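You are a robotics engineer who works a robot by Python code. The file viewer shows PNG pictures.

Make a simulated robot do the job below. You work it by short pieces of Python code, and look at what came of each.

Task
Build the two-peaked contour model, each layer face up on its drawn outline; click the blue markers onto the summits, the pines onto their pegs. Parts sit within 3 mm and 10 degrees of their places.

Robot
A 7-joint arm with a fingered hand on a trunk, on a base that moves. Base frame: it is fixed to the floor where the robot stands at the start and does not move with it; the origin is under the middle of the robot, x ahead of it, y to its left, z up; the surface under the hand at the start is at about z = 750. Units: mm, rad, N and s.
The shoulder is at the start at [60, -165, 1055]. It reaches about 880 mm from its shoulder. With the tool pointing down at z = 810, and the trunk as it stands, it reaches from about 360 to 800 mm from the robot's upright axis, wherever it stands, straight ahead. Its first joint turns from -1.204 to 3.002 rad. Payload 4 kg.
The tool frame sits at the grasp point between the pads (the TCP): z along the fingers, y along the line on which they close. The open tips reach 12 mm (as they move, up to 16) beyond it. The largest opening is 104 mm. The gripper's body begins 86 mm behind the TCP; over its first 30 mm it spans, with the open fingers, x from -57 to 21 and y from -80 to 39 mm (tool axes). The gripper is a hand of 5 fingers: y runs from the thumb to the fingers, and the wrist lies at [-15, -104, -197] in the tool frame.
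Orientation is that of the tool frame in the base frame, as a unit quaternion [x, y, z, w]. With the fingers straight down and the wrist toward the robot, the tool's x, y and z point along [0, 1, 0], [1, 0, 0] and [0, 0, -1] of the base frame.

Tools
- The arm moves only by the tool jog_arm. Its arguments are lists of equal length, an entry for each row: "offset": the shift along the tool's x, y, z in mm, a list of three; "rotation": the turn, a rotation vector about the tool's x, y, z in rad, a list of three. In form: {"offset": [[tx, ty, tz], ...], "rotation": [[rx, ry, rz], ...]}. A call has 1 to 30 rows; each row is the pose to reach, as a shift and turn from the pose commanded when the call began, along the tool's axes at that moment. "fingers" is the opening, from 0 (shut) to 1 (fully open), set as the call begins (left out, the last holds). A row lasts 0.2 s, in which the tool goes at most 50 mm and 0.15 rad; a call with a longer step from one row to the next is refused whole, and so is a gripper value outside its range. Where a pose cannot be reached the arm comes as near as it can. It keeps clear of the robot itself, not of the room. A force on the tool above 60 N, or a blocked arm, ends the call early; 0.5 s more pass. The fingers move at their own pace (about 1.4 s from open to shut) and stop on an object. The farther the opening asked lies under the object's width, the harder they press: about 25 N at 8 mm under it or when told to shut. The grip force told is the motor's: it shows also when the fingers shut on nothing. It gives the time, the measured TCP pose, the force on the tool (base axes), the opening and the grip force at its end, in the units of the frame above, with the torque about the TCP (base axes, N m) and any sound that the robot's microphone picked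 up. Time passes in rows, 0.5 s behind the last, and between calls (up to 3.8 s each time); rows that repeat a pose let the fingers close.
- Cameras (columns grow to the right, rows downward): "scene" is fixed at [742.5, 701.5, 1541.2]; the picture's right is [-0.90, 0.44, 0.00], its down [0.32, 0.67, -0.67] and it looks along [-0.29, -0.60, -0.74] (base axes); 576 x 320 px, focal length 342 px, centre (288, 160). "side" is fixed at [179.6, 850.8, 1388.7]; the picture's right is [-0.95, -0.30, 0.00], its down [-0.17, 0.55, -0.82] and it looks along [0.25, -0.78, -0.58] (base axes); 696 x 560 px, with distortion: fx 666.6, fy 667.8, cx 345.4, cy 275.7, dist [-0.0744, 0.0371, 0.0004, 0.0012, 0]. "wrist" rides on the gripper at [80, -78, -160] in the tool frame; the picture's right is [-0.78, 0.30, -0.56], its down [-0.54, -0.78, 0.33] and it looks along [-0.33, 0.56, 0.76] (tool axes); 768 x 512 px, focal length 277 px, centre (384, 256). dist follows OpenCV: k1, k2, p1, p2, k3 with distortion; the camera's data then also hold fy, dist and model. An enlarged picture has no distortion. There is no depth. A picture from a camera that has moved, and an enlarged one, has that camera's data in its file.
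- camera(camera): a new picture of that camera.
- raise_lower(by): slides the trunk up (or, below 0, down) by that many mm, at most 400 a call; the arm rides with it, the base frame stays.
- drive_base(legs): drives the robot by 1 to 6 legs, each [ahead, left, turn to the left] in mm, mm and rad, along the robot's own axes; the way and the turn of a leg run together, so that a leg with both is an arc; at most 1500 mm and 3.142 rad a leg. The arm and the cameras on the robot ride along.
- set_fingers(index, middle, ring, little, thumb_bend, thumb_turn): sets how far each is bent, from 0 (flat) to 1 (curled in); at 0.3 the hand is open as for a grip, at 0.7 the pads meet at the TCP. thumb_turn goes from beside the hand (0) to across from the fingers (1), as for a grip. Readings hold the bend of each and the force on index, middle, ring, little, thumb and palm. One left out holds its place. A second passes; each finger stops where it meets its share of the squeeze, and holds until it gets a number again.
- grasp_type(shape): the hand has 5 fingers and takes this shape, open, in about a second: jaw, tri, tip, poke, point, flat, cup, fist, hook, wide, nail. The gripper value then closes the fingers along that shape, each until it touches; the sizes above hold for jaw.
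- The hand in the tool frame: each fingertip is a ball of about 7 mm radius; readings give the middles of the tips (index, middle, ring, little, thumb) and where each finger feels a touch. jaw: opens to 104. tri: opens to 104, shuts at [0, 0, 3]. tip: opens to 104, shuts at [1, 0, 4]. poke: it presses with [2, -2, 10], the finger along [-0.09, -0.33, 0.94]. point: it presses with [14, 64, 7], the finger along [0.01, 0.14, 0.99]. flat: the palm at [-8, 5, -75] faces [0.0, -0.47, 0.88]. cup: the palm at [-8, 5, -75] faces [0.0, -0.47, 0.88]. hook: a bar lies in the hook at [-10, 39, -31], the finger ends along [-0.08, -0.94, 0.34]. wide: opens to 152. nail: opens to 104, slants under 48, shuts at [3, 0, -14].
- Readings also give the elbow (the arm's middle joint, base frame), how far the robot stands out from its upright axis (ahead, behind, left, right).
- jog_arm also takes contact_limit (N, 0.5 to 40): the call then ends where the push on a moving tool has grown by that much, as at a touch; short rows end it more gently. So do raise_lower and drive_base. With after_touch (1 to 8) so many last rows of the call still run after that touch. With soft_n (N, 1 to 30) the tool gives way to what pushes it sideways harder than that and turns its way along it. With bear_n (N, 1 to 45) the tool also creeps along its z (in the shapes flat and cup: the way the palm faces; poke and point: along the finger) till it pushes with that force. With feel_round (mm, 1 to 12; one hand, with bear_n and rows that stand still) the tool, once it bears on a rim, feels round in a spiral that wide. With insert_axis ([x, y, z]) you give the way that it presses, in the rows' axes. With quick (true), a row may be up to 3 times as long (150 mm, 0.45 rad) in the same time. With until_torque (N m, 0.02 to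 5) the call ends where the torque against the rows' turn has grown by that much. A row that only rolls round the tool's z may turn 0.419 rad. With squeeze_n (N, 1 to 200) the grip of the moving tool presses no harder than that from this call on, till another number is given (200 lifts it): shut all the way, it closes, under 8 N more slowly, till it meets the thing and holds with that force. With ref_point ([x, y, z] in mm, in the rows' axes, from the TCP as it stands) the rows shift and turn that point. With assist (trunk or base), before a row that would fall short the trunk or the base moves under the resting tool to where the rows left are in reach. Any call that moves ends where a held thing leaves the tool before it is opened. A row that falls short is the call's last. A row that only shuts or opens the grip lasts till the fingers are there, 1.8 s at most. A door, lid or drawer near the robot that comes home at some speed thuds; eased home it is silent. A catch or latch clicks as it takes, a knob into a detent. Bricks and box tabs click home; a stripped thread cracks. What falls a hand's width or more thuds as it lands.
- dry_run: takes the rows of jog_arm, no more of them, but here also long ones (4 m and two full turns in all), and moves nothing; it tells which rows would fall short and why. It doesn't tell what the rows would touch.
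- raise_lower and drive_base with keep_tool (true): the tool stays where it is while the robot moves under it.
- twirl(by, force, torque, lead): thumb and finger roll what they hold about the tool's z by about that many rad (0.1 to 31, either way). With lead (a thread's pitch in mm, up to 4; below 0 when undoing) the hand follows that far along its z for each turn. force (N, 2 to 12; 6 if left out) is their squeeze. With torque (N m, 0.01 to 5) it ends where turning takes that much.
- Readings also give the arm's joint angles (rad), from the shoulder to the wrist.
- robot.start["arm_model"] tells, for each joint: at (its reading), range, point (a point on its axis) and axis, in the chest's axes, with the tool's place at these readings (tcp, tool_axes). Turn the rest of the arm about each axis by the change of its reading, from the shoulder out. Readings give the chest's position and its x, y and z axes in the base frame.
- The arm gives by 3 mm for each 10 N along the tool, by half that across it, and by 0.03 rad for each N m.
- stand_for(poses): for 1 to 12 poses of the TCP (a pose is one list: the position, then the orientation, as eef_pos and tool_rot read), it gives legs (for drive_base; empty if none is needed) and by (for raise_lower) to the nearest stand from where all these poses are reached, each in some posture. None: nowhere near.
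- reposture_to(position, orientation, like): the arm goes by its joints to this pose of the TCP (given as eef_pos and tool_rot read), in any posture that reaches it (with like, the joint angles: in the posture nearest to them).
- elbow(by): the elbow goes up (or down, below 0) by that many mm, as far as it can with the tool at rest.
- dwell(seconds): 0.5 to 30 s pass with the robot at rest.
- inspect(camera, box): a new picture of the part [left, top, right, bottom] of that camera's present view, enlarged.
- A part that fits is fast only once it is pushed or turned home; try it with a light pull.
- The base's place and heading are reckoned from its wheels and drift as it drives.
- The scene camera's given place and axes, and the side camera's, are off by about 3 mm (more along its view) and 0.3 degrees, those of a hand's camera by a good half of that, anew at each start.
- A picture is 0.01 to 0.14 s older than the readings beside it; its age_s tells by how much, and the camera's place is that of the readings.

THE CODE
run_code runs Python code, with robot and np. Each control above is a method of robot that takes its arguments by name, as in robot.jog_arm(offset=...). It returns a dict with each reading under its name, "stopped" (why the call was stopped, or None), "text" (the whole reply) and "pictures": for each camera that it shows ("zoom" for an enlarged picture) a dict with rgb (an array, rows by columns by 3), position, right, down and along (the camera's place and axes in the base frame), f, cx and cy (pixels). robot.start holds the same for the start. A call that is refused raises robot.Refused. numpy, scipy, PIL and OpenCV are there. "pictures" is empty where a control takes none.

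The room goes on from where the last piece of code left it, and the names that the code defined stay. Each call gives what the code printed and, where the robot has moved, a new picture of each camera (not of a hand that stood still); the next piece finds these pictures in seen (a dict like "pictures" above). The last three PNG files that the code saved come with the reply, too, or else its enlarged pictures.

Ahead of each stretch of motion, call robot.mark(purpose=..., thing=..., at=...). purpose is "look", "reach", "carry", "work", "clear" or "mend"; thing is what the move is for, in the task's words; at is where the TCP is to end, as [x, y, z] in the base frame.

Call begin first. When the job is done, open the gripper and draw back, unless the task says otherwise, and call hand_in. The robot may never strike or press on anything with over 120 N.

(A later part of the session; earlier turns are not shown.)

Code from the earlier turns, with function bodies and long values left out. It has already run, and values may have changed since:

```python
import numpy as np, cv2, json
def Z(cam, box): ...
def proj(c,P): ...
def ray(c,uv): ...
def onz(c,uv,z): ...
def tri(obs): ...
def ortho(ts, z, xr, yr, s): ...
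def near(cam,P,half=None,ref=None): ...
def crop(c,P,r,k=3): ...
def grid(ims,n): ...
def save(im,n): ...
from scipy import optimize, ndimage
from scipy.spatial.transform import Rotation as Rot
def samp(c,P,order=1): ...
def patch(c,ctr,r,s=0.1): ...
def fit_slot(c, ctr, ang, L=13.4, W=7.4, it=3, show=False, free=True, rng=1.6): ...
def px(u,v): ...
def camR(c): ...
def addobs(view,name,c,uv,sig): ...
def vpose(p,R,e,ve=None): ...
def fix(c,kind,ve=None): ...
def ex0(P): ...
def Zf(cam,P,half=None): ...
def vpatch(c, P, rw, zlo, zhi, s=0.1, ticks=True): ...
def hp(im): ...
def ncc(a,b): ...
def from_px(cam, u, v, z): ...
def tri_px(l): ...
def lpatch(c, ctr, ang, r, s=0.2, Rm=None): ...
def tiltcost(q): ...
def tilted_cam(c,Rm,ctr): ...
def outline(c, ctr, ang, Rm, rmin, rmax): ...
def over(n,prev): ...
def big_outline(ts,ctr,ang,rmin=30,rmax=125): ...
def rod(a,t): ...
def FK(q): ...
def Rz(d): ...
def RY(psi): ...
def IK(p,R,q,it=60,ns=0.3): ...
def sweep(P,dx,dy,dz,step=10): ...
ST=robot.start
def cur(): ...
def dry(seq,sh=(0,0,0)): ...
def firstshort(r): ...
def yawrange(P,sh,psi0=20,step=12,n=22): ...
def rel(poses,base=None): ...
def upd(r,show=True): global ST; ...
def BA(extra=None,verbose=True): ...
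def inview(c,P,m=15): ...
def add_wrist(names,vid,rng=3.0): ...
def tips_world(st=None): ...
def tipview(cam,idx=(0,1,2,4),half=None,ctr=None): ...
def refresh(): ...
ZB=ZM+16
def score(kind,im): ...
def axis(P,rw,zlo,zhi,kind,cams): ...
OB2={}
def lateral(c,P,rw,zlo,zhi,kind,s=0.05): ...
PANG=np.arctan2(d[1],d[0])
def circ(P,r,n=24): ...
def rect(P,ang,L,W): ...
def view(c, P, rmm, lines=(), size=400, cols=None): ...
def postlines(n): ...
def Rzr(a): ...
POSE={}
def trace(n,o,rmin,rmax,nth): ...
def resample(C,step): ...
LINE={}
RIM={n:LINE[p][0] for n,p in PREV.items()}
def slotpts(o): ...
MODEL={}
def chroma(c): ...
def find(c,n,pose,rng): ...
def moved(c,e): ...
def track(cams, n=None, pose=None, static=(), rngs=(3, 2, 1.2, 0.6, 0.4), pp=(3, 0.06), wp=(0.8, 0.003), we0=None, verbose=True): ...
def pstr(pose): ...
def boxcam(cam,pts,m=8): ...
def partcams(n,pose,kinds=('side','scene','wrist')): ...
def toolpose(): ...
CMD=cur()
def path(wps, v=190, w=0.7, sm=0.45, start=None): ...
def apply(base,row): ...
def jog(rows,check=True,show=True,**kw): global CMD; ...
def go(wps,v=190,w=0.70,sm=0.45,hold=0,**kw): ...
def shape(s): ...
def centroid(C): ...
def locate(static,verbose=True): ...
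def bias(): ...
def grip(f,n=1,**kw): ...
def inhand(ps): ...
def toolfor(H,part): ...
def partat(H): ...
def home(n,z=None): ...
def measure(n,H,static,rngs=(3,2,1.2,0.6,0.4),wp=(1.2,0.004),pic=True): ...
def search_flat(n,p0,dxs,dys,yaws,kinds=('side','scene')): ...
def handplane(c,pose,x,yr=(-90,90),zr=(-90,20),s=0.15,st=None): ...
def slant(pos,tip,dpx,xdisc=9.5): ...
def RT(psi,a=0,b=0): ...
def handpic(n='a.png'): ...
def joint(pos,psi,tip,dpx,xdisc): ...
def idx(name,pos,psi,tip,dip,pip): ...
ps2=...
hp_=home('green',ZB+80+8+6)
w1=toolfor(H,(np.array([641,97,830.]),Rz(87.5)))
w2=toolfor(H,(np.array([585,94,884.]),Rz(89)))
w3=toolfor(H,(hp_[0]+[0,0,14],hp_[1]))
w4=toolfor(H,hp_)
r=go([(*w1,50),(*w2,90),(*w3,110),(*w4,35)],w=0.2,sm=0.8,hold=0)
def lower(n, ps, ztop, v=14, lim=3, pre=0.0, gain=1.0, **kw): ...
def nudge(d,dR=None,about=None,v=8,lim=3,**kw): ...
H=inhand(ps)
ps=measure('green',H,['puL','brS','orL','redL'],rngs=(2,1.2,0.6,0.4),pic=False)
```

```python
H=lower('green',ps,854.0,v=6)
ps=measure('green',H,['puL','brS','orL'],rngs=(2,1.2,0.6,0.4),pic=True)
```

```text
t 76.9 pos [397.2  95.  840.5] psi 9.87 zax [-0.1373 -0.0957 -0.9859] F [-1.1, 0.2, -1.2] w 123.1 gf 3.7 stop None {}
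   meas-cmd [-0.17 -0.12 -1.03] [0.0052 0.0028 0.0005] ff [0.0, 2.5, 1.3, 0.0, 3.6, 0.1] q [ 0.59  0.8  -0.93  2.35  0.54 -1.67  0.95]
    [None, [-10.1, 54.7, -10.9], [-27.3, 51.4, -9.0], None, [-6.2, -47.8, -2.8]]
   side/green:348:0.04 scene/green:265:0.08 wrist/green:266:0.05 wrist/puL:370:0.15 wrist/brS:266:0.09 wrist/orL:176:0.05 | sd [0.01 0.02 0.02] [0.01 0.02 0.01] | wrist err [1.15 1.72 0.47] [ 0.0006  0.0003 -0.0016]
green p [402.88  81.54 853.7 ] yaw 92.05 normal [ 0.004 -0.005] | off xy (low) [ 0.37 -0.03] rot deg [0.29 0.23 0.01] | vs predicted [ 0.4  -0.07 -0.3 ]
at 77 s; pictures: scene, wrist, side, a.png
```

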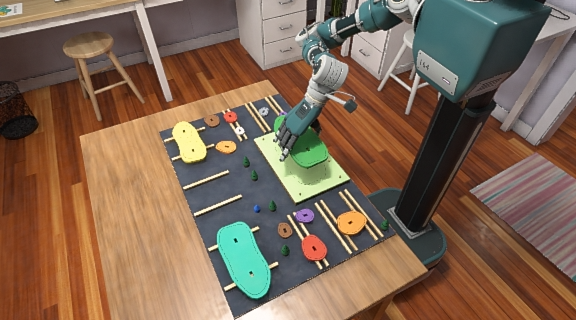

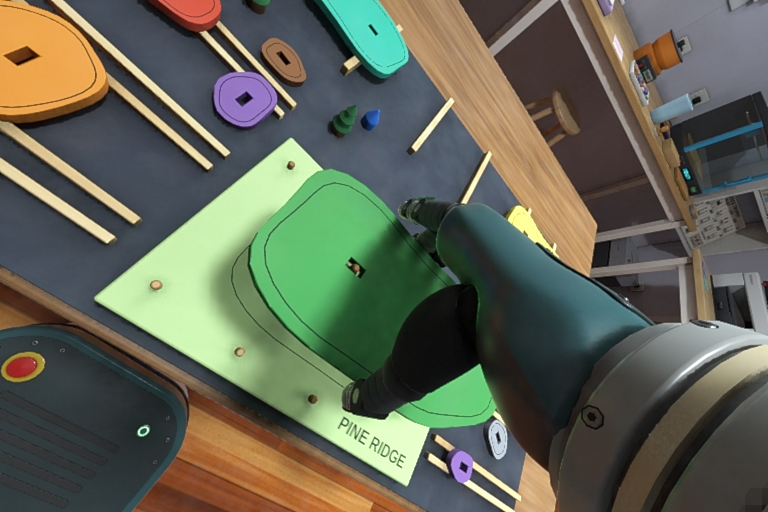

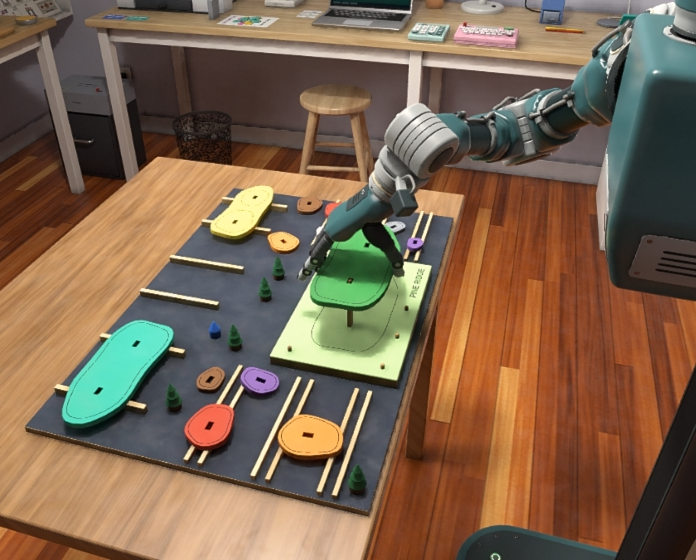

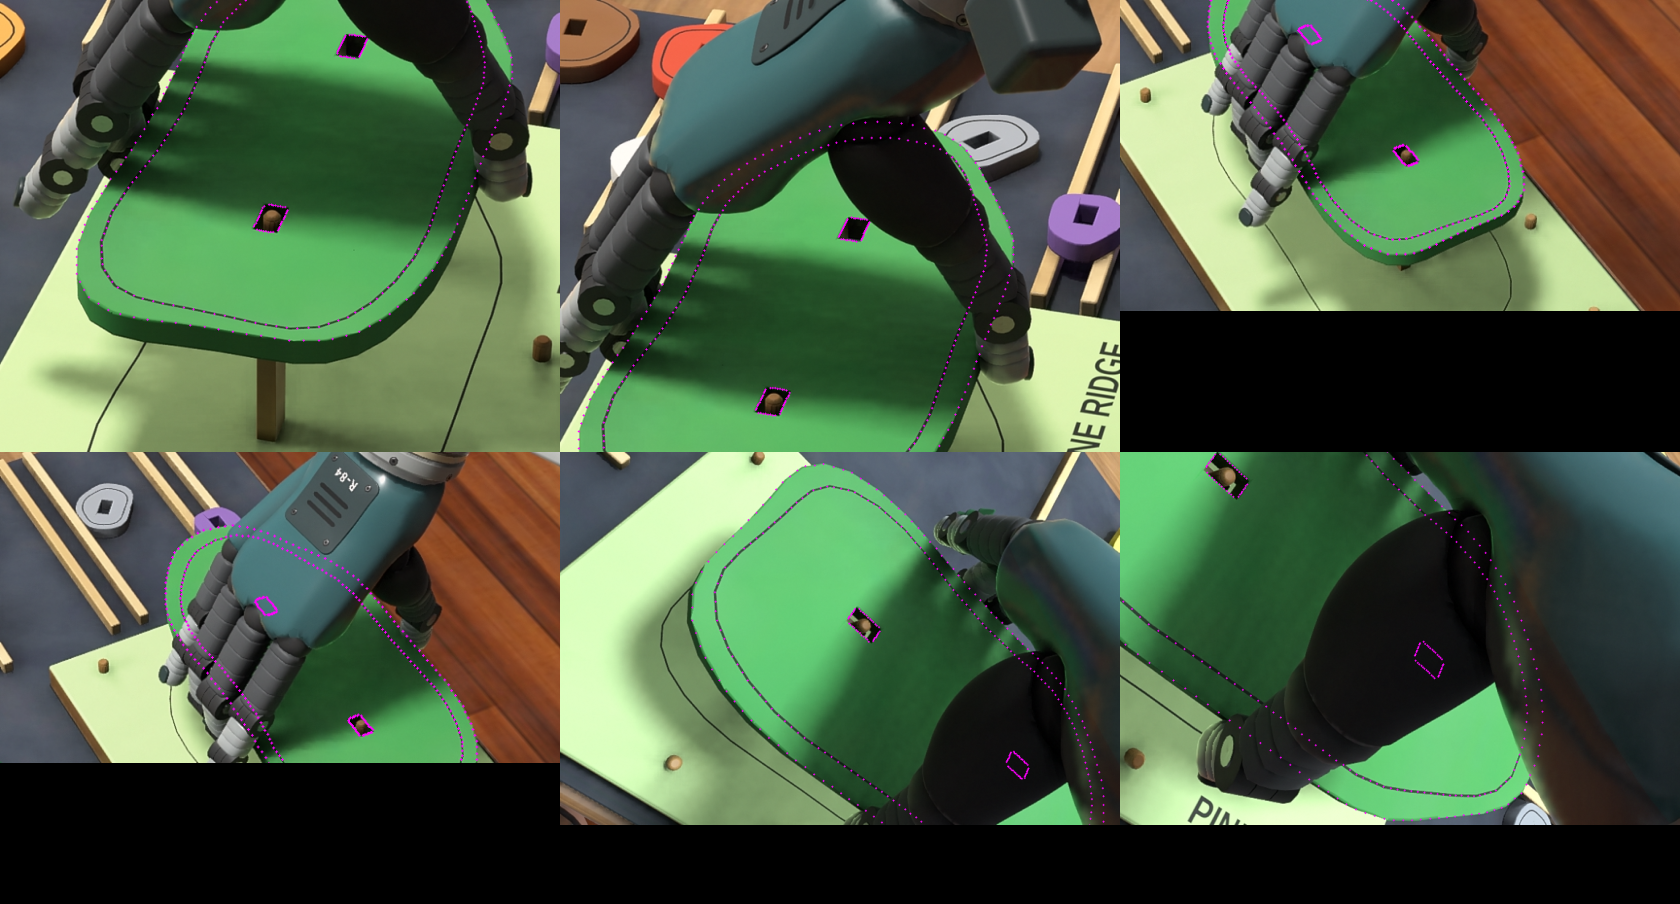

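```python
H=inhand(ps); p0=CMD[0].copy()
r=go([(p0+[-0.3,0,-0.3],CMD[1],2),(p0+[-0.3,0,-9],CMD[1],9)],sm=0.3,contact_limit=2.5); print(r.get('touch'))
ps=measure('green',H,['puL','brS','orL'],rngs=(3,2,1.2,0.6,0.4),pic=True)
```

```text
t 78.7 pos [396.3  95.1 833.6] psi 9.87 zax [-0.1373 -0.0957 -0.9859] F [-0.2, -0.4, -1.8] w 122.9 gf 4.0 stop None {}
   meas-cmd [-0.77 -0.02  1.07] [0.0052 0.0028 0.0005] ff [0.0, 2.4, 1.3, 0.0, 3.7, 0.1] q [ 0.58  0.8  -0.94  2.34  0.52 -1.65  0.95]
[None, [-10.0, 53.8, -10.4], [-26.9, 51.4, -9.0], None, [-5.9, -48.3, -4.1]]
   side/green:337:0.04 scene/green:251:0.07 wrist/green:237:0.05 wrist/puL:413:0.13 wrist/brS:250:0.10 wrist/orL:141:0.04 | sd [0.01 0.02 0.02] [0.01 0.02 0.01] | wrist err [-0.5  -0.15 -0.24] [0.0026 0.0002 0.    ]
green p [402.43  81.48 845.57] yaw 92.05 normal [ 0.0042 -0.0091] | off xy (low) [-0.09 -0.06] rot deg [0.52 0.24 0.01] | vs predicted [-0.15 -0.06  0.87]
at 79 s; pictures: scene, wrist, side, a.png
```

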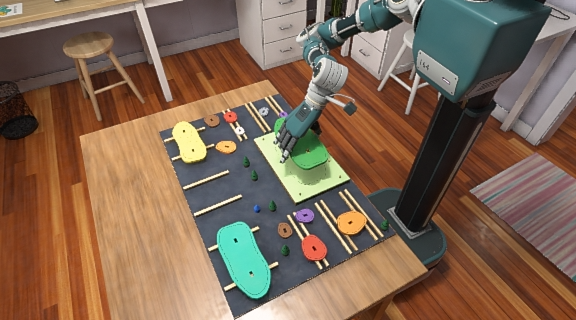

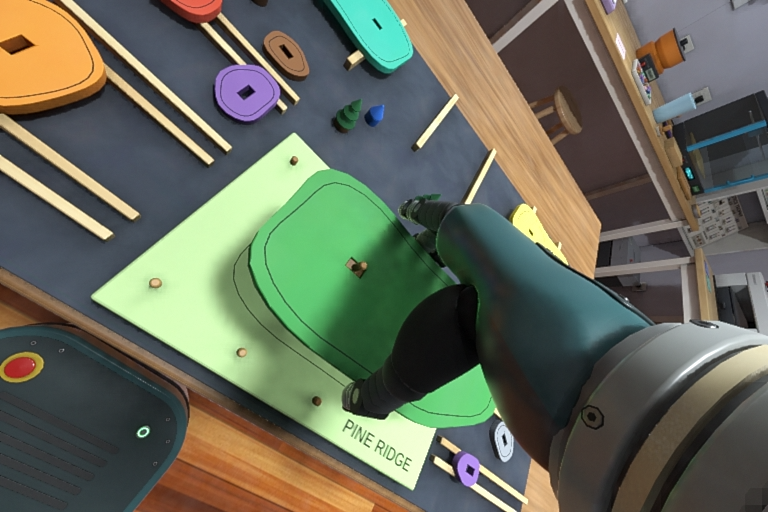

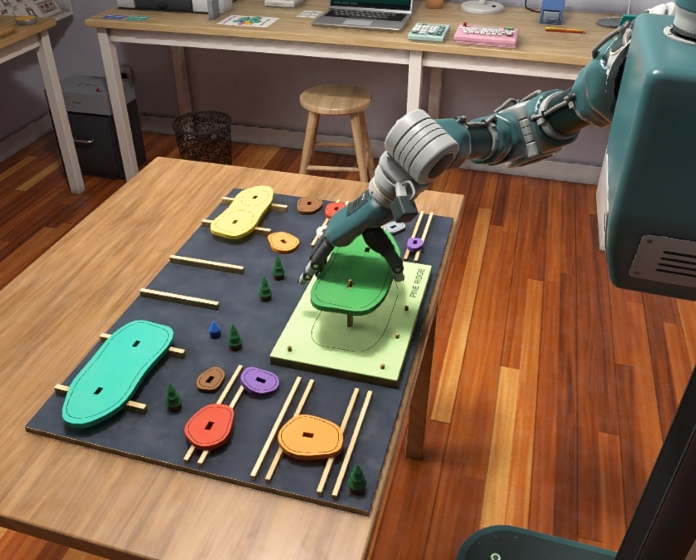

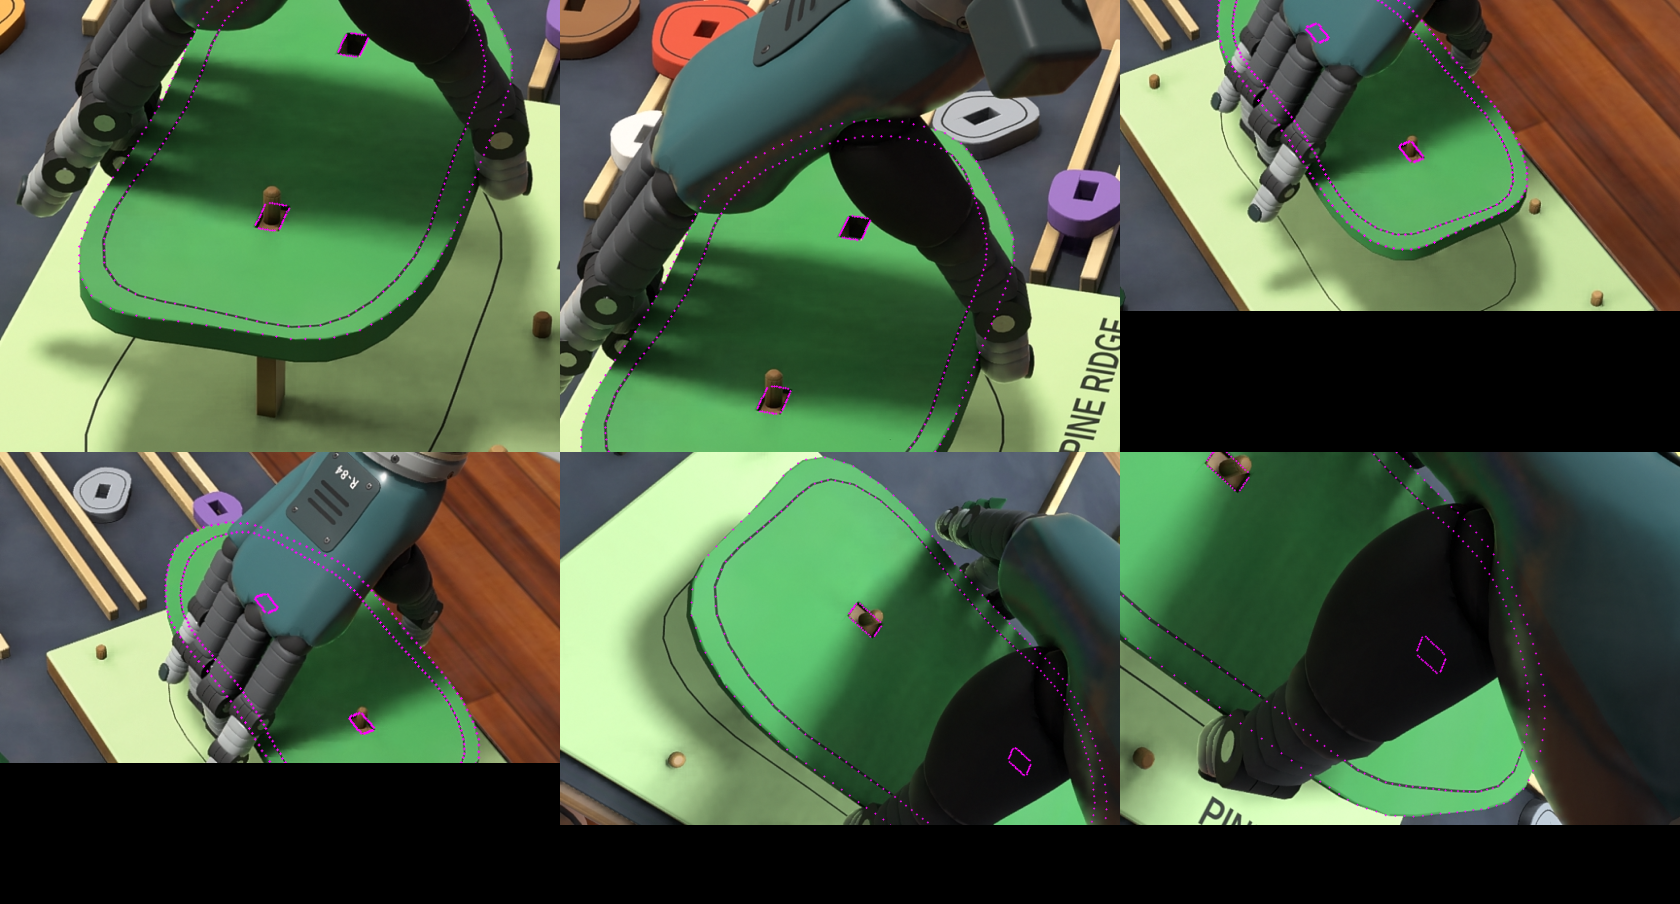

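```python
H=inhand(ps); p0=CMD[0].copy()
r=go([(p0+[0,0,-14],CMD[1],10),(p0+[0,0,-33],CMD[1],16)],sm=0.3,contact_limit=2.5); print(r.get('touch'),np.round(tips_world(),1))
ps=measure('green',H,['puL','brS'],rngs=(3,2,1.2,0.6,0.4),pic=False)
A=OB2['postA']; save(grid([view(Zf(k,A),A-[0,0,10],45,size=560) for k in ('side','scene','wrist')],3),'a.png')
```

```text
t 82.0 pos [395.8  94.2 799.1] psi 9.87 zax [-0.1373 -0.0957 -0.9859] F [0.3, -0.1, -0.8] w 122.7 gf 3.5 stop None {}
   meas-cmd [-1.27 -0.92 -0.43] [0.0052 0.0028 0.0005] ff [0.0, 2.4, 1.5, 0.1, 3.5, 0.0] q [ 0.52  0.81 -0.98  2.29  0.44 -1.56  0.94]
[None, [-9.4, 54.0, -12.1], [-26.8, 51.0, -8.8], None, [-6.4, -48.6, -2.9]] [[476.8 118.2 796.3]
 [448.1  91.4 788.3]
 [454.7  78.  793.7]
 [470.7  61.7 816.4]
 [344.8  79.6 806.4]]
   side/green:258:0.04 scene/green:224:0.07 wrist/green:196:0.05 wrist/puL:351:0.07 wrist/brS:251:0.07 | sd [0.01 0.02 0.02] [0.01 0.02 0.01] | wrist err [ 1.14 -0.11  1.42] [ 0.0028  0.0033 -0.0006]
green p [402.62  81.13 811.76] yaw 92.08 normal [ 0.005  -0.0399] | off xy (low) [ 0.1  -0.16] rot deg [2.29 0.29 0.04] | vs predicted [ 0.19 -0.35 -0.81]
at 82 s; pictures: scene, wrist, side, a.png
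```

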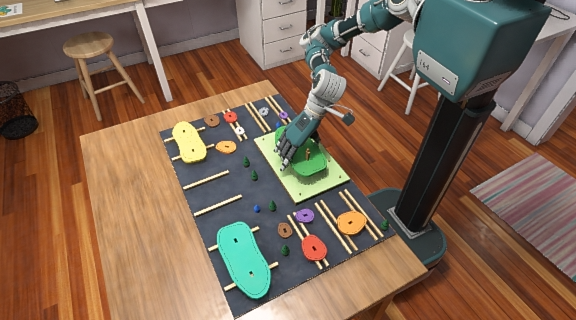

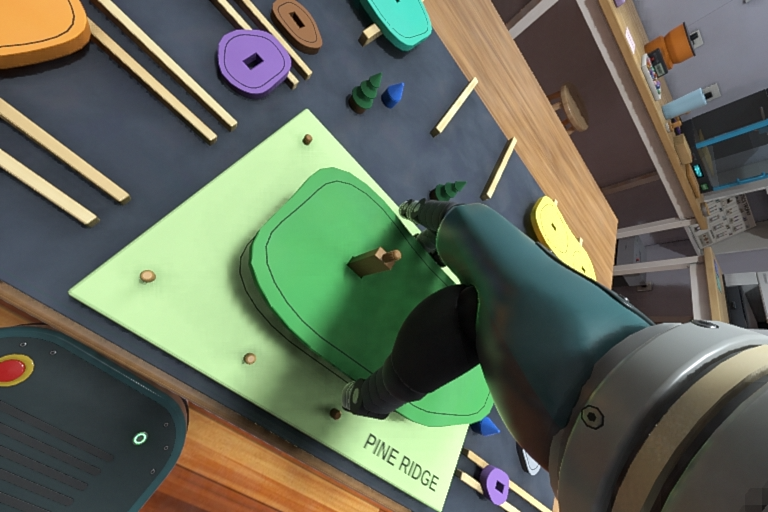

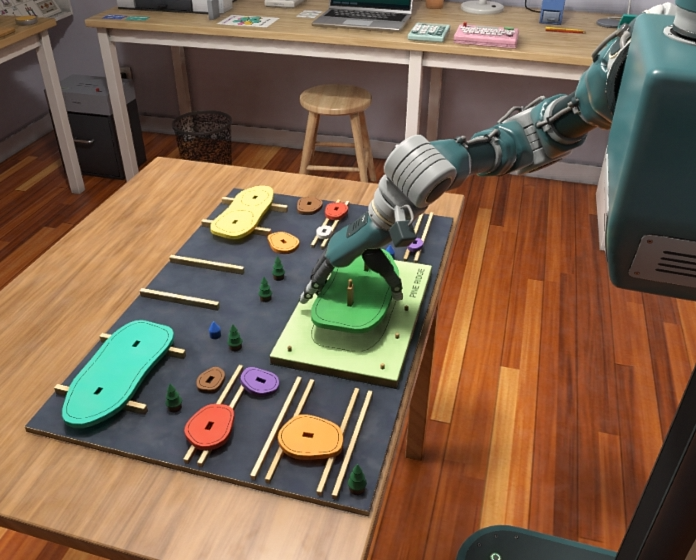

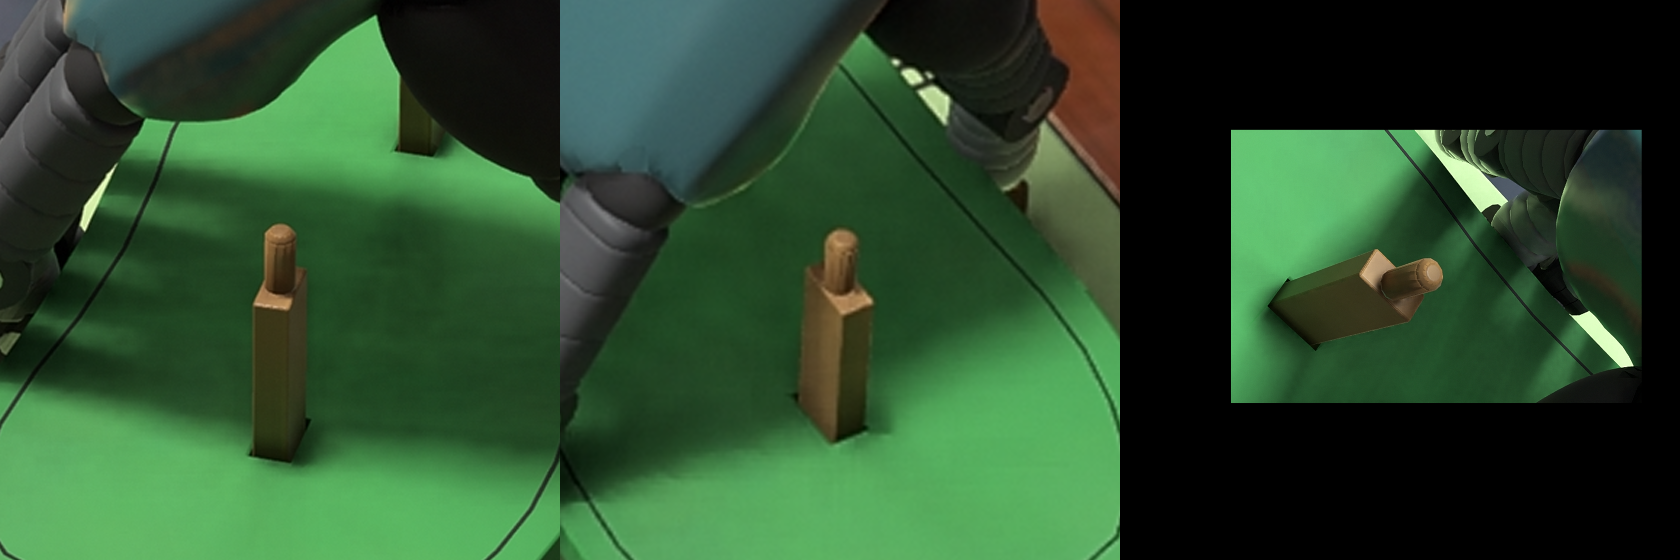

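```python
r=go([(CMD[0]+[0,0,-4.5],CMD[1],12)],sm=0.2,contact_limit=2.5)
robot.mark(purpose='clear',thing='green layer',at=[400.0,95.0,880.0])
r=grip(0.82,2); print(np.round(tips_world(),1))
p0=home('green')
ps,we,_=track(partcams('green',p0,['side','scene']),'green',p0); print(pstr(ps),pstr(p0))
```

```text
t 83.6 pos [396.8  94.8 794.2] psi 9.78 zax [-0.1329 -0.0966 -0.9864] F [0.5, -0.1, 1.5] w 122.7 gf 4.7 stop None {}
   meas-cmd [-0.27 -0.32 -0.83] [ 0.0041 -0.0017 -0.0008] ff [0.0, 3.5, 1.4, 0.1, 3.3, 0.1] q [ 0.51  0.81 -0.98  2.28  0.42 -1.55  0.94]
t 85.4 pos [397.1  95.7 793.4] psi 9.79 zax [-0.1345 -0.0953 -0.9863] F [0.9, -0.3, 0.4] w 125.0 gf 0.0 stop None {}
   meas-cmd [ 0.03  0.58 -1.63] [ 0.0054 -0.0001 -0.0009] ff [0.2, 0.1, 0.1, 0.0, 0.0, 0.0] q [ 0.51  0.81 -0.99  2.28  0.42 -1.55  0.94]
   tips [[6.4, 68.7, -3.3], [-11.2, 70.0, -1.2], [-27.7, 70.1, -5.9], [-44.1, 67.3, -26.7], [0.3, -70.3, -4.2]]
[[463.3 113.8 786. ]
 [467.5  96.6 784.9]
 [471.2  80.9 790.7]
 [474.2  66.3 812.8]
 [329.1  84.6 808. ]]
   side/green:51:0.08 scene/green:33:0.11 | sd [0.03 0.21 0.11] [0.13 0.1  0.06] | wrist err [0. 0. 0.] [0. 0. 0.]
p [403.25  80.38 785.18] yaw 89.85 normal [0.0914 0.0348] p [402.48  81.61 783.89] yaw 92.04 normal [0. 0.]
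at 85 s; pictures: scene, wrist, side, 776_zoom.png, 777_zoom.png, 778_zoom.png
```

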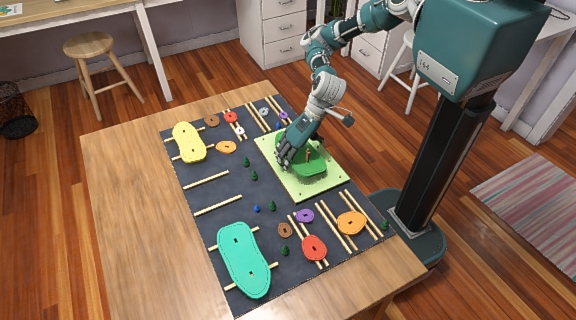

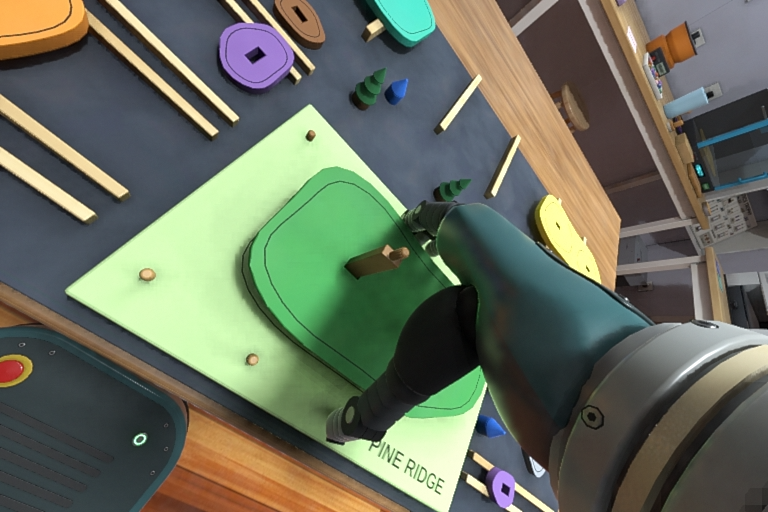

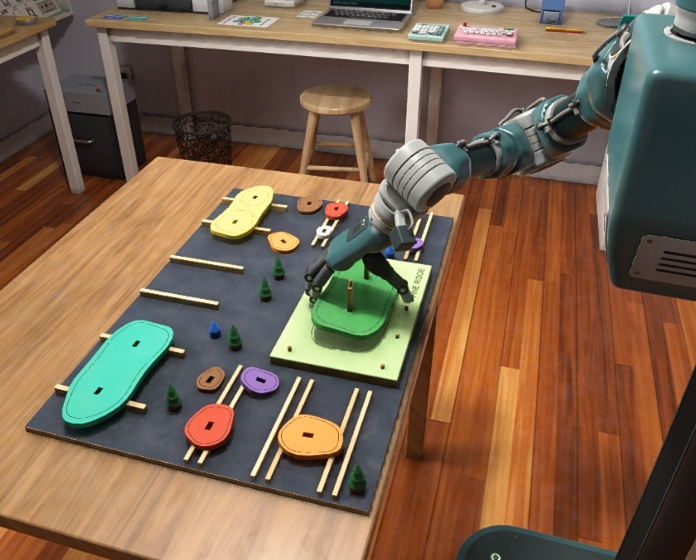

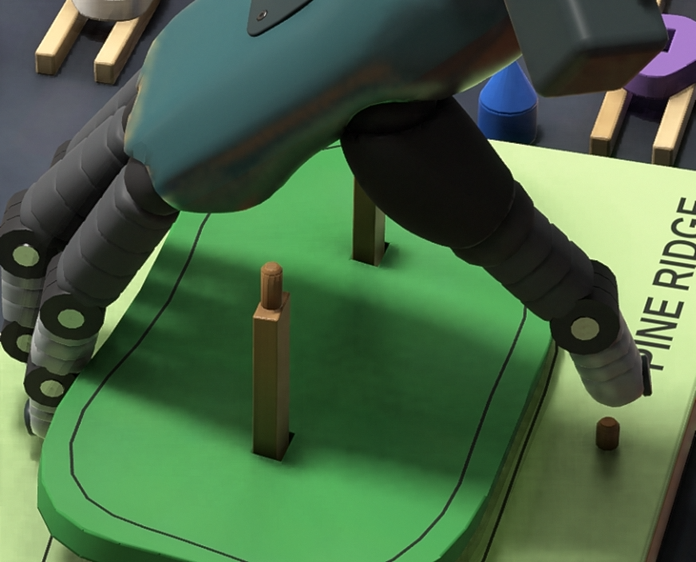

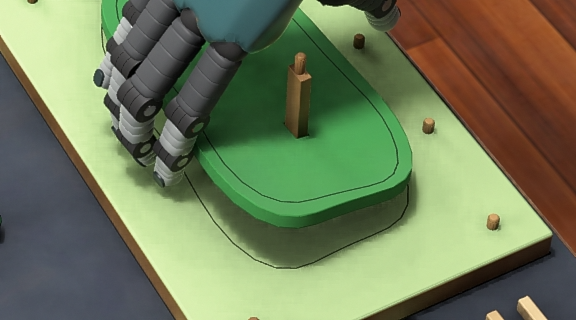

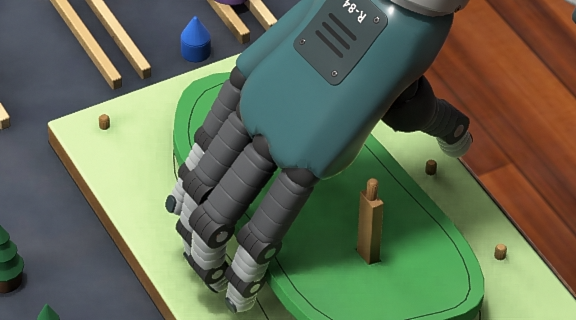

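```python
def best_track(n,cands,kinds=('side','scene','wrist'),static=(),rngs=(3,2,1.2,0.6,0.4)):
    cams=partcams(n,cands[len(cands)//2],kinds)
    for s_ in static: cams+=partcams(s_,POSE[s_],['wrist'])
    sc=[]
    for c0 in cands:
        sc.append(sum((MODEL[n]['T'][find(c,n,c0,1.0)[0]]==0).sum() if LINE[n] else len(find(c,n,c0,1.0)[0]) for k,c in cams if k!='wrist'))
    c0=cands[int(np.argmax(sc))]
    return track(cams,n,c0,static,rngs=rngs,wp=(1.5,0.005))[0]
cands=[(home('green',z)[0],Rot.from_rotvec([np.radians(a),0,0]).as_matrix()@Rzr(PANG)) for z in np.arange(796,810,2.) for a in (2,4,6)]
ps=best_track('green',cands); print(pstr(ps)); print(ST['text'])
```

```text
side/green:122:0.08 scene/green:84:0.11 wrist/green:268:0.04 | sd [0.03 0.08 0.13] [0.08 0.12 0.03] | wrist err [14.51 -0.79 11.77] [0.0034 0.1037 0.0111]
p [401.79  80.94 802.75] yaw 92.17 normal [-0.0362 -0.1029]
time_s: 85.4
eef_pos: [397.1, 95.7, 793.4]
tool_rot: [0.64, 0.764, -0.08, -0.021]
force: [0.9, -0.3, 0.4]
mean force: [0.07, -0.26, 0.36]
torque: [-0.01, 0.02, -0.02]
width: 125.0
gripper_force: 0.0
shape: wide
bend: [0.25, 0.24, 0.23, 0.16, 0.0, 1.0]
finger forces: [0.2, 0.1, 0.1, 0.0, 0.0, 0.0]
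fingertips: [[6.4, 68.7, -3.3], [-11.2, 70.0, -1.2], [-27.7, 70.1, -5.9], [-44.1, 67.3, -26.7], [0.3, -70.3, -4.2]]
joint angles: [0.506, 0.806, -0.986, 2.281, 0.424, -1.548, 0.942]
elbow: [186.1, -203.7, 955.9]
joints allow a turn about the tool's z of: [0.524, -4.189]
trunk travel left (down, up): [-659.0, 251.0]
robot x, y, heading: [-1.5, 200.7, -0.004]
stands out: [487.0, 240.0, 240.0, 477.0]
chest position: [0.8, 193.2, 1166.3]
chest axes: [[1.0, -0.0013, -0.0017], [0.0013, 1.0, 0.0025], [0.0017, -0.0025, 1.0]]
at 85 s; pictures: 783_zoom.png, 784_zoom.png, 785_zoom.png
```

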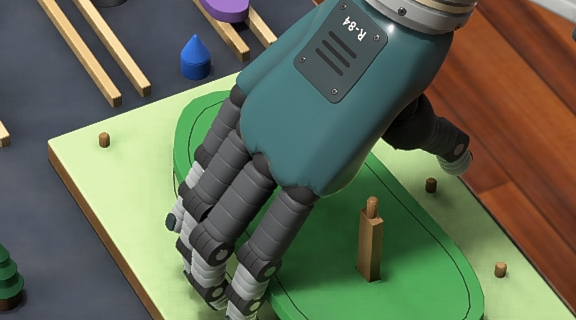

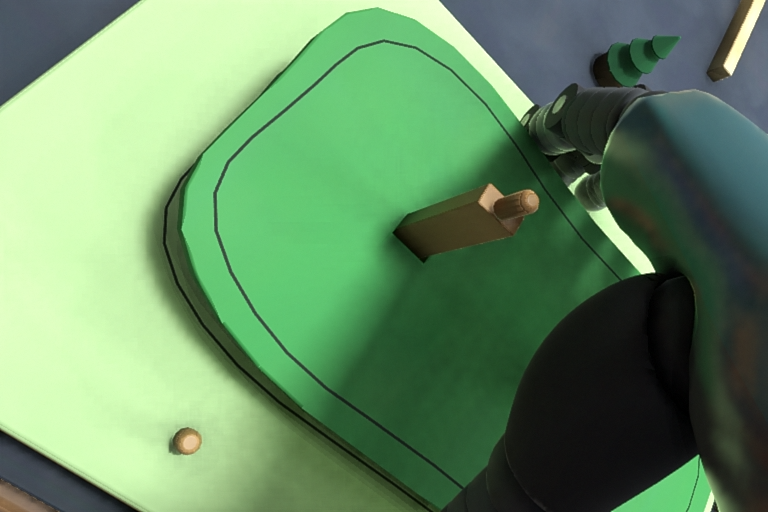

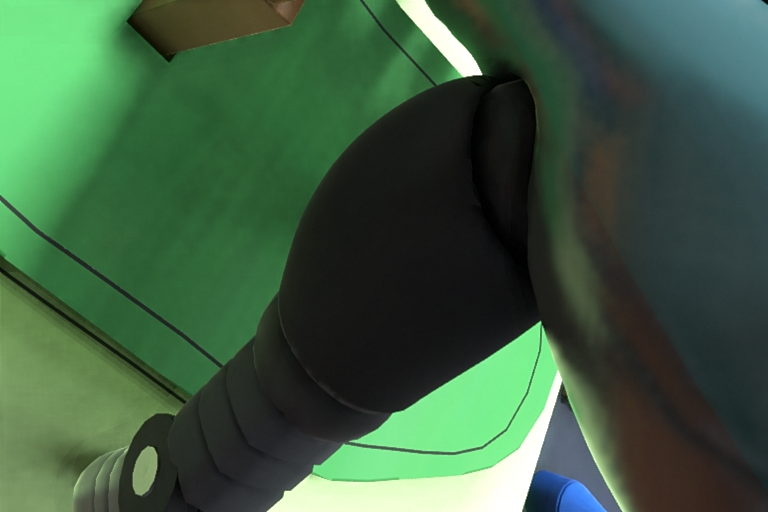

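```python
def ridge_maps(cams):
    maps=[]
    for _,c in cams:
        g=c['rgb'].astype(np.float32).sum(-1); bh=cv2.morphologyEx(g,cv2.MORPH_BLACKHAT,np.ones((7,7),np.uint8))/(cv2.blur(g,(9,9))+40)
        maps.append(cv2.GaussianBlur(np.clip(bh,0,0.4),(0,0),2.5))
    return maps
def search(n,cands,kinds=('side','scene')):
    p0=cands[len(cands)//2]; cams=[boxcam(k,p0[0]+MODEL[n]['P']@p0[1].T,14) for k in kinds]; maps=ridge_maps(cams); P=MODEL[n]['P'][MODEL[n]['T']==0]; sc=[]
    for p,R in cands:
        Q=p+P@R.T; s=0
        for (_,c),m in zip(cams,maps):
            uv=proj(c,Q); s+=ndimage.map_coordinates(m,[uv[:,1],uv[:,0]],order=1).mean()
        sc.append(s)
    return cands[int(np.argmax(sc))]
def onpost(n,zs,As,Bs): return [(home(n,z)[0],Rot.from_rotvec(np.radians([a,b,0])).as_matrix()@Rzr(PANG)) for z in zs for a in As for b in Bs]
p0=search('green',onpost('green',np.arange(790,810,1.),np.arange(-2,9,1.),np.arange(-9,10,1.5))); print(pstr(p0))
ps,we,_=track(partcams('green',p0),'green',p0,wp=(1.5,0.005)); print(pstr(ps))
C=ps[0]+np.c_[RIM['green'],np.zeros(len(RIM['green']))]@ps[1].T; print('lowest',C[C[:,2].argmin()]-[0,0,8])
TW=tips_world(); print([np.round(np.linalg.norm(C-t,axis=1).min(),1) for t in TW])
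save(grid([view(Zf(k,ps[0],hf),ps[0],110,[C],size=700) for k,hf in (('side',110),('scene',80))],2),'a.png')
```

```text
p [402.48  81.61 799.  ] yaw 92.43 normal [-0.1303 -0.1042]
   side/green:275:0.04 scene/green:238:0.07 wrist/green:253:0.04 | sd [0.01 0.03 0.02] [0.01 0.02 0.01] | wrist err [-0.26  0.4   0.89] [ 0.001   0.0034 -0.0001]
p [402.09  81.02 798.65] yaw 92.07 normal [-0.1375 -0.0993]
lowest [378.14586777 -17.54989473 777.3841812 ]
[np.float64(26.2), np.float64(28.0), np.float64(25.4), np.float64(24.5), np.float64(26.5)]
at 85 s; pictures: a.png
```

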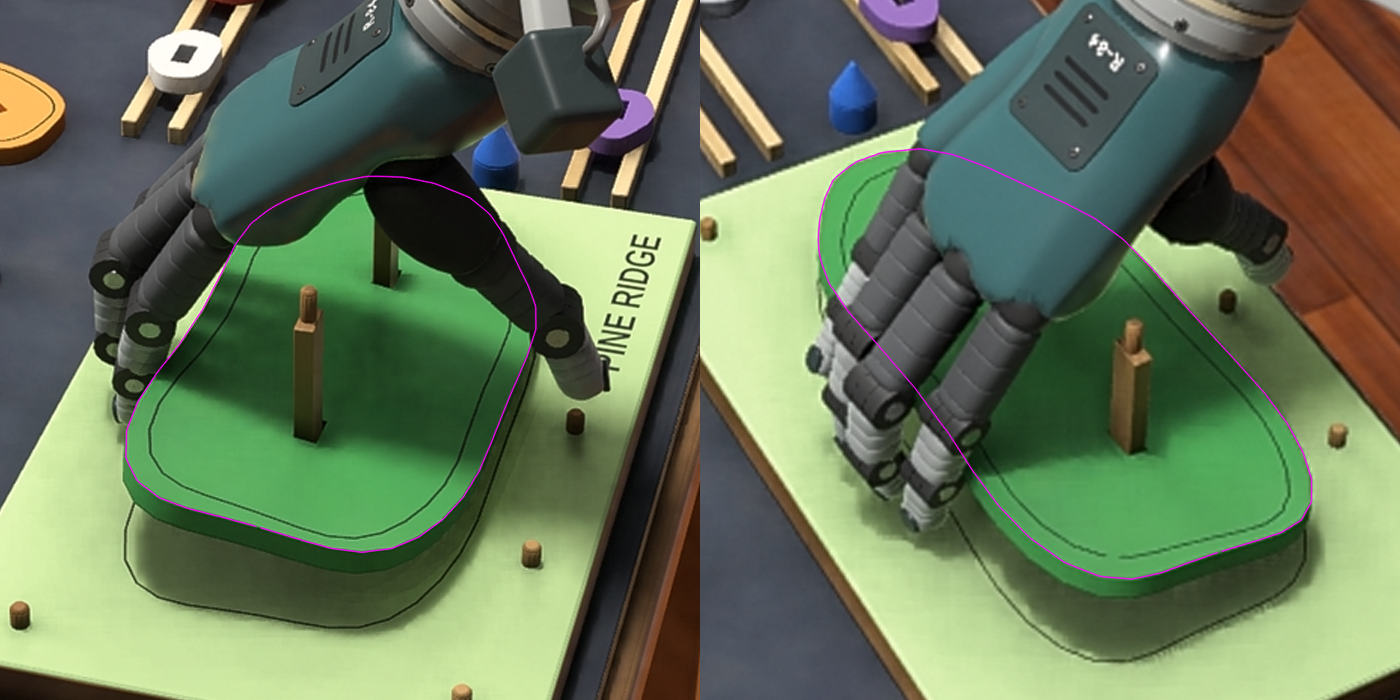

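```python
r=go([(CMD[0]+[2,-2,6],CMD[1],25),(np.array([400,88,828.]),RT(4,2,0),50)],w=0.3); print(np.round(tips_world(),1))
p0=search('green',onpost('green',np.arange(783.9,802,1.),np.arange(0,8,1.),np.arange(-9,1,1.5))); print(pstr(p0))
ps,we,_=track(partcams('green',p0),'green',p0,wp=(1.5,0.005)); print(pstr(ps))
```

```text
t 87.2 pos [399.8  86.4 827. ] psi 3.81 zax [-0.0325 -0.0025 -0.9995] F [0.4, -0.6, 0.2] w 125.1 gf 0.0 stop None {}
   meas-cmd [-0.2 -1.6 -1. ] [-0.0002 -0.0024 -0.0033] ff [0.0, 0.0, 0.0, 0.0, 0.0, 0.0] q [ 0.48  0.87 -0.93  2.39  0.37 -1.53  1.09]
[[468.   97.4 828.1]
 [470.4  79.9 825.9]
 [471.7  63.4 830.6]
 [470.7  46.9 851.5]
 [329.8  82.  833.5]]
p [402.48  81.61 798.9 ] yaw 92.43 normal [-0.1303 -0.1042]
   side/green:533:0.05 scene/green:322:0.04 wrist/green:290:0.04 | sd [0.01 0.02 0.02] [0.01 0.02 0.01] | wrist err [-0.82  1.1   0.21] [-0.0004  0.0023  0.0007]
p [402.08  81.03 798.61] yaw 92.07 normal [-0.1376 -0.0983]
at 87 s; pictures: scene, wrist, side, 804_zoom.png, 805_zoom.png, 806_zoom.png
```

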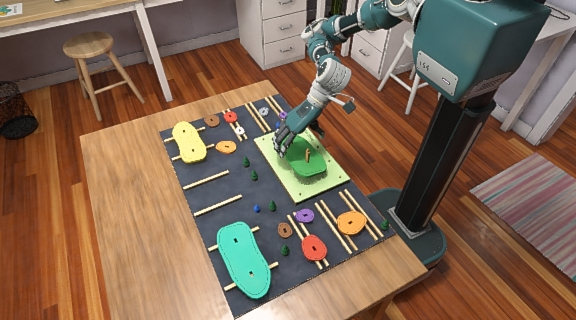

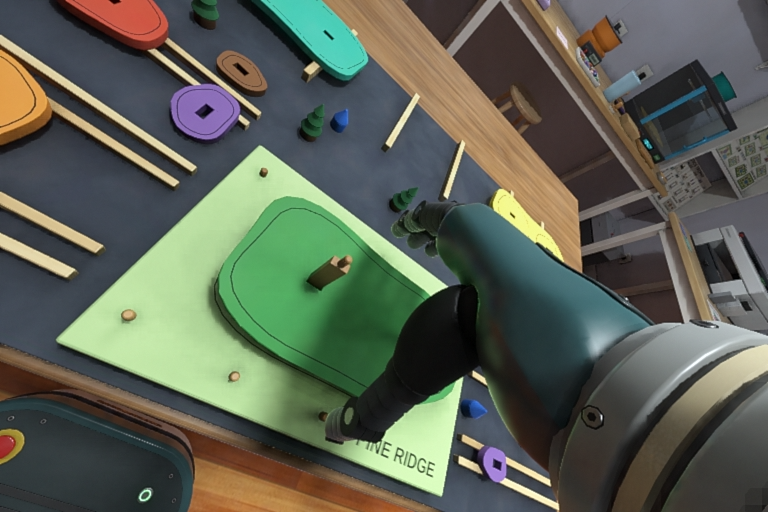

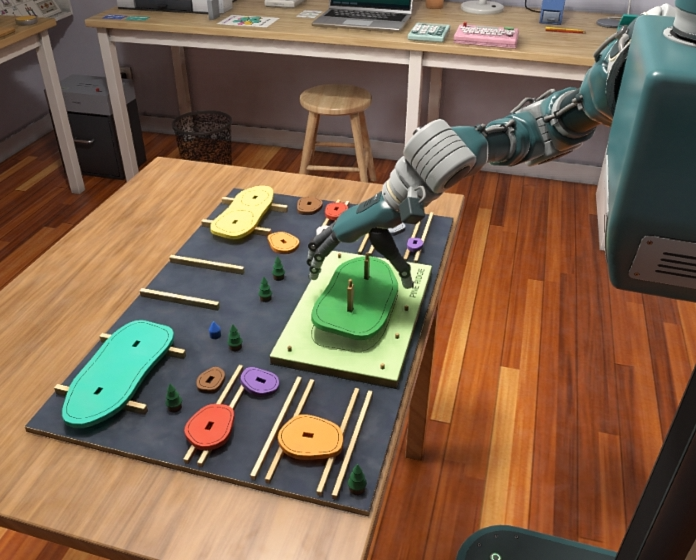

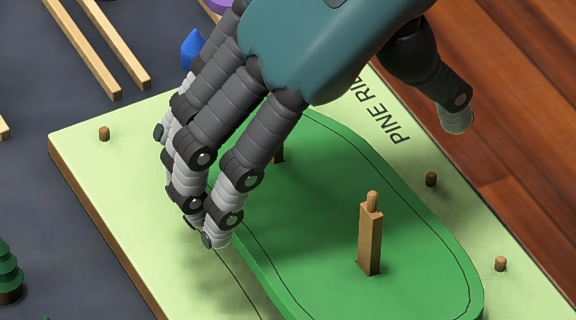

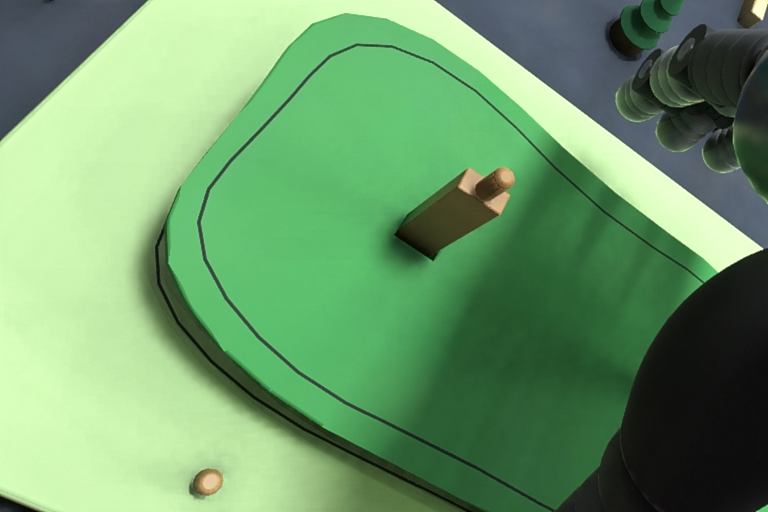

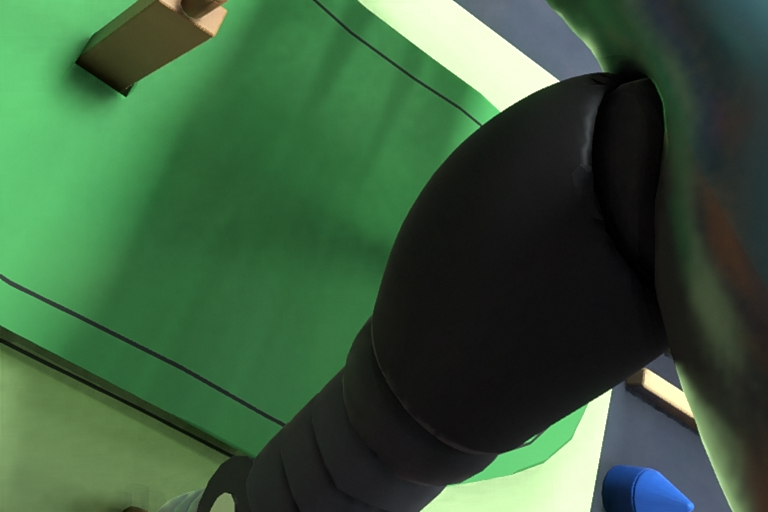

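```python
robot.mark(purpose='work',thing='green layer: press it level and home on the posts',at=[402.0,95.0,796.0])
r=go([(np.array([402,95,824.]),RT(2,0,2),15)],fingers=0.36,hold=2); print(r['fingertips'],np.round(tips_world(),1))
zt=783.9+6.5+max(t[2] for t in r['fingertips'])-0.5
r=go([(np.array([402,95,zt]),RT(2,0,2),16)],sm=0.3,contact_limit=6); print(r.get('touch'),np.round(tips_world(),1))
p0=search('green',onpost('green',np.arange(783.9,800,1.),np.arange(-3,7,1.),np.arange(-9,6,1.5))); print(pstr(p0))
ps,we,_=track(partcams('green',p0),'green',p0,wp=(1.5,0.005)); print(pstr(ps))
handpic()
```

```text
t 89.1 pos [401.2  94.4 824.3] psi 1.95 zax [-0.002   0.0353 -0.9994] F [0.7, -0.7, -0.5] w 54.3 gf 0.1 stop None {}
   meas-cmd [-0.8 -0.6  0.3] [ 0.0004  0.0008 -0.0009] ff [0.0, 0.0, 0.1, 0.0, 0.1, 0.1] q [ 0.45  0.86 -0.93  2.39  0.31 -1.5   1.14]
[[6.4, 33.4, 4.0], [-11.3, 34.0, 3.4], [-27.9, 35.5, -0.3], [-42.8, 37.2, -11.4], [-1.0, -35.0, 2.7]] [[434.4 102.1 820.5]
 [435.6  84.4 820.5]
 [437.6  67.7 823.6]
 [439.9  52.5 834.1]
 [366.2  92.3 821.6]]
t 91.6 pos [400.9  95.5 794.8] psi 1.94 zax [ 8.000e-04  3.540e-02 -9.994e-01] F [-0.6, 0.0, 2.9] w 54.4 gf 0.1 stop None {}
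   meas-cmd [-1.1  0.5  0.9] [ 0.0005 -0.002  -0.001 ] ff [0.0, 1.7, 0.0, 0.0, 2.0, 0.0] q [ 0.39  0.86 -0.96  2.34  0.24 -1.43  1.14]
[None, [-14.8, 32.2, 11.1], None, None, [2.7, -39.2, 12.1]] [[435.8 102.8 791.9]
 [434.7  85.6 791.6]
 [437.3  68.8 794.2]
 [439.5  53.6 804.8]
 [366.   93.4 792. ]]
p [402.48  81.61 783.9 ] yaw 92.04 normal [0. 0.]
   side/green:274:0.05 scene/green:316:0.07 wrist/green:229:0.04 | sd [0.01 0.02 0.02] [0.01 0.02 0.01] | wrist err [0.28 0.58 0.15] [0.0007 0.0025 0.0028]
p [402.71  81.95 783.81] yaw 92.57 normal [0.0007 0.0005]
at 92 s; pictures: scene, wrist, side, a.png
```

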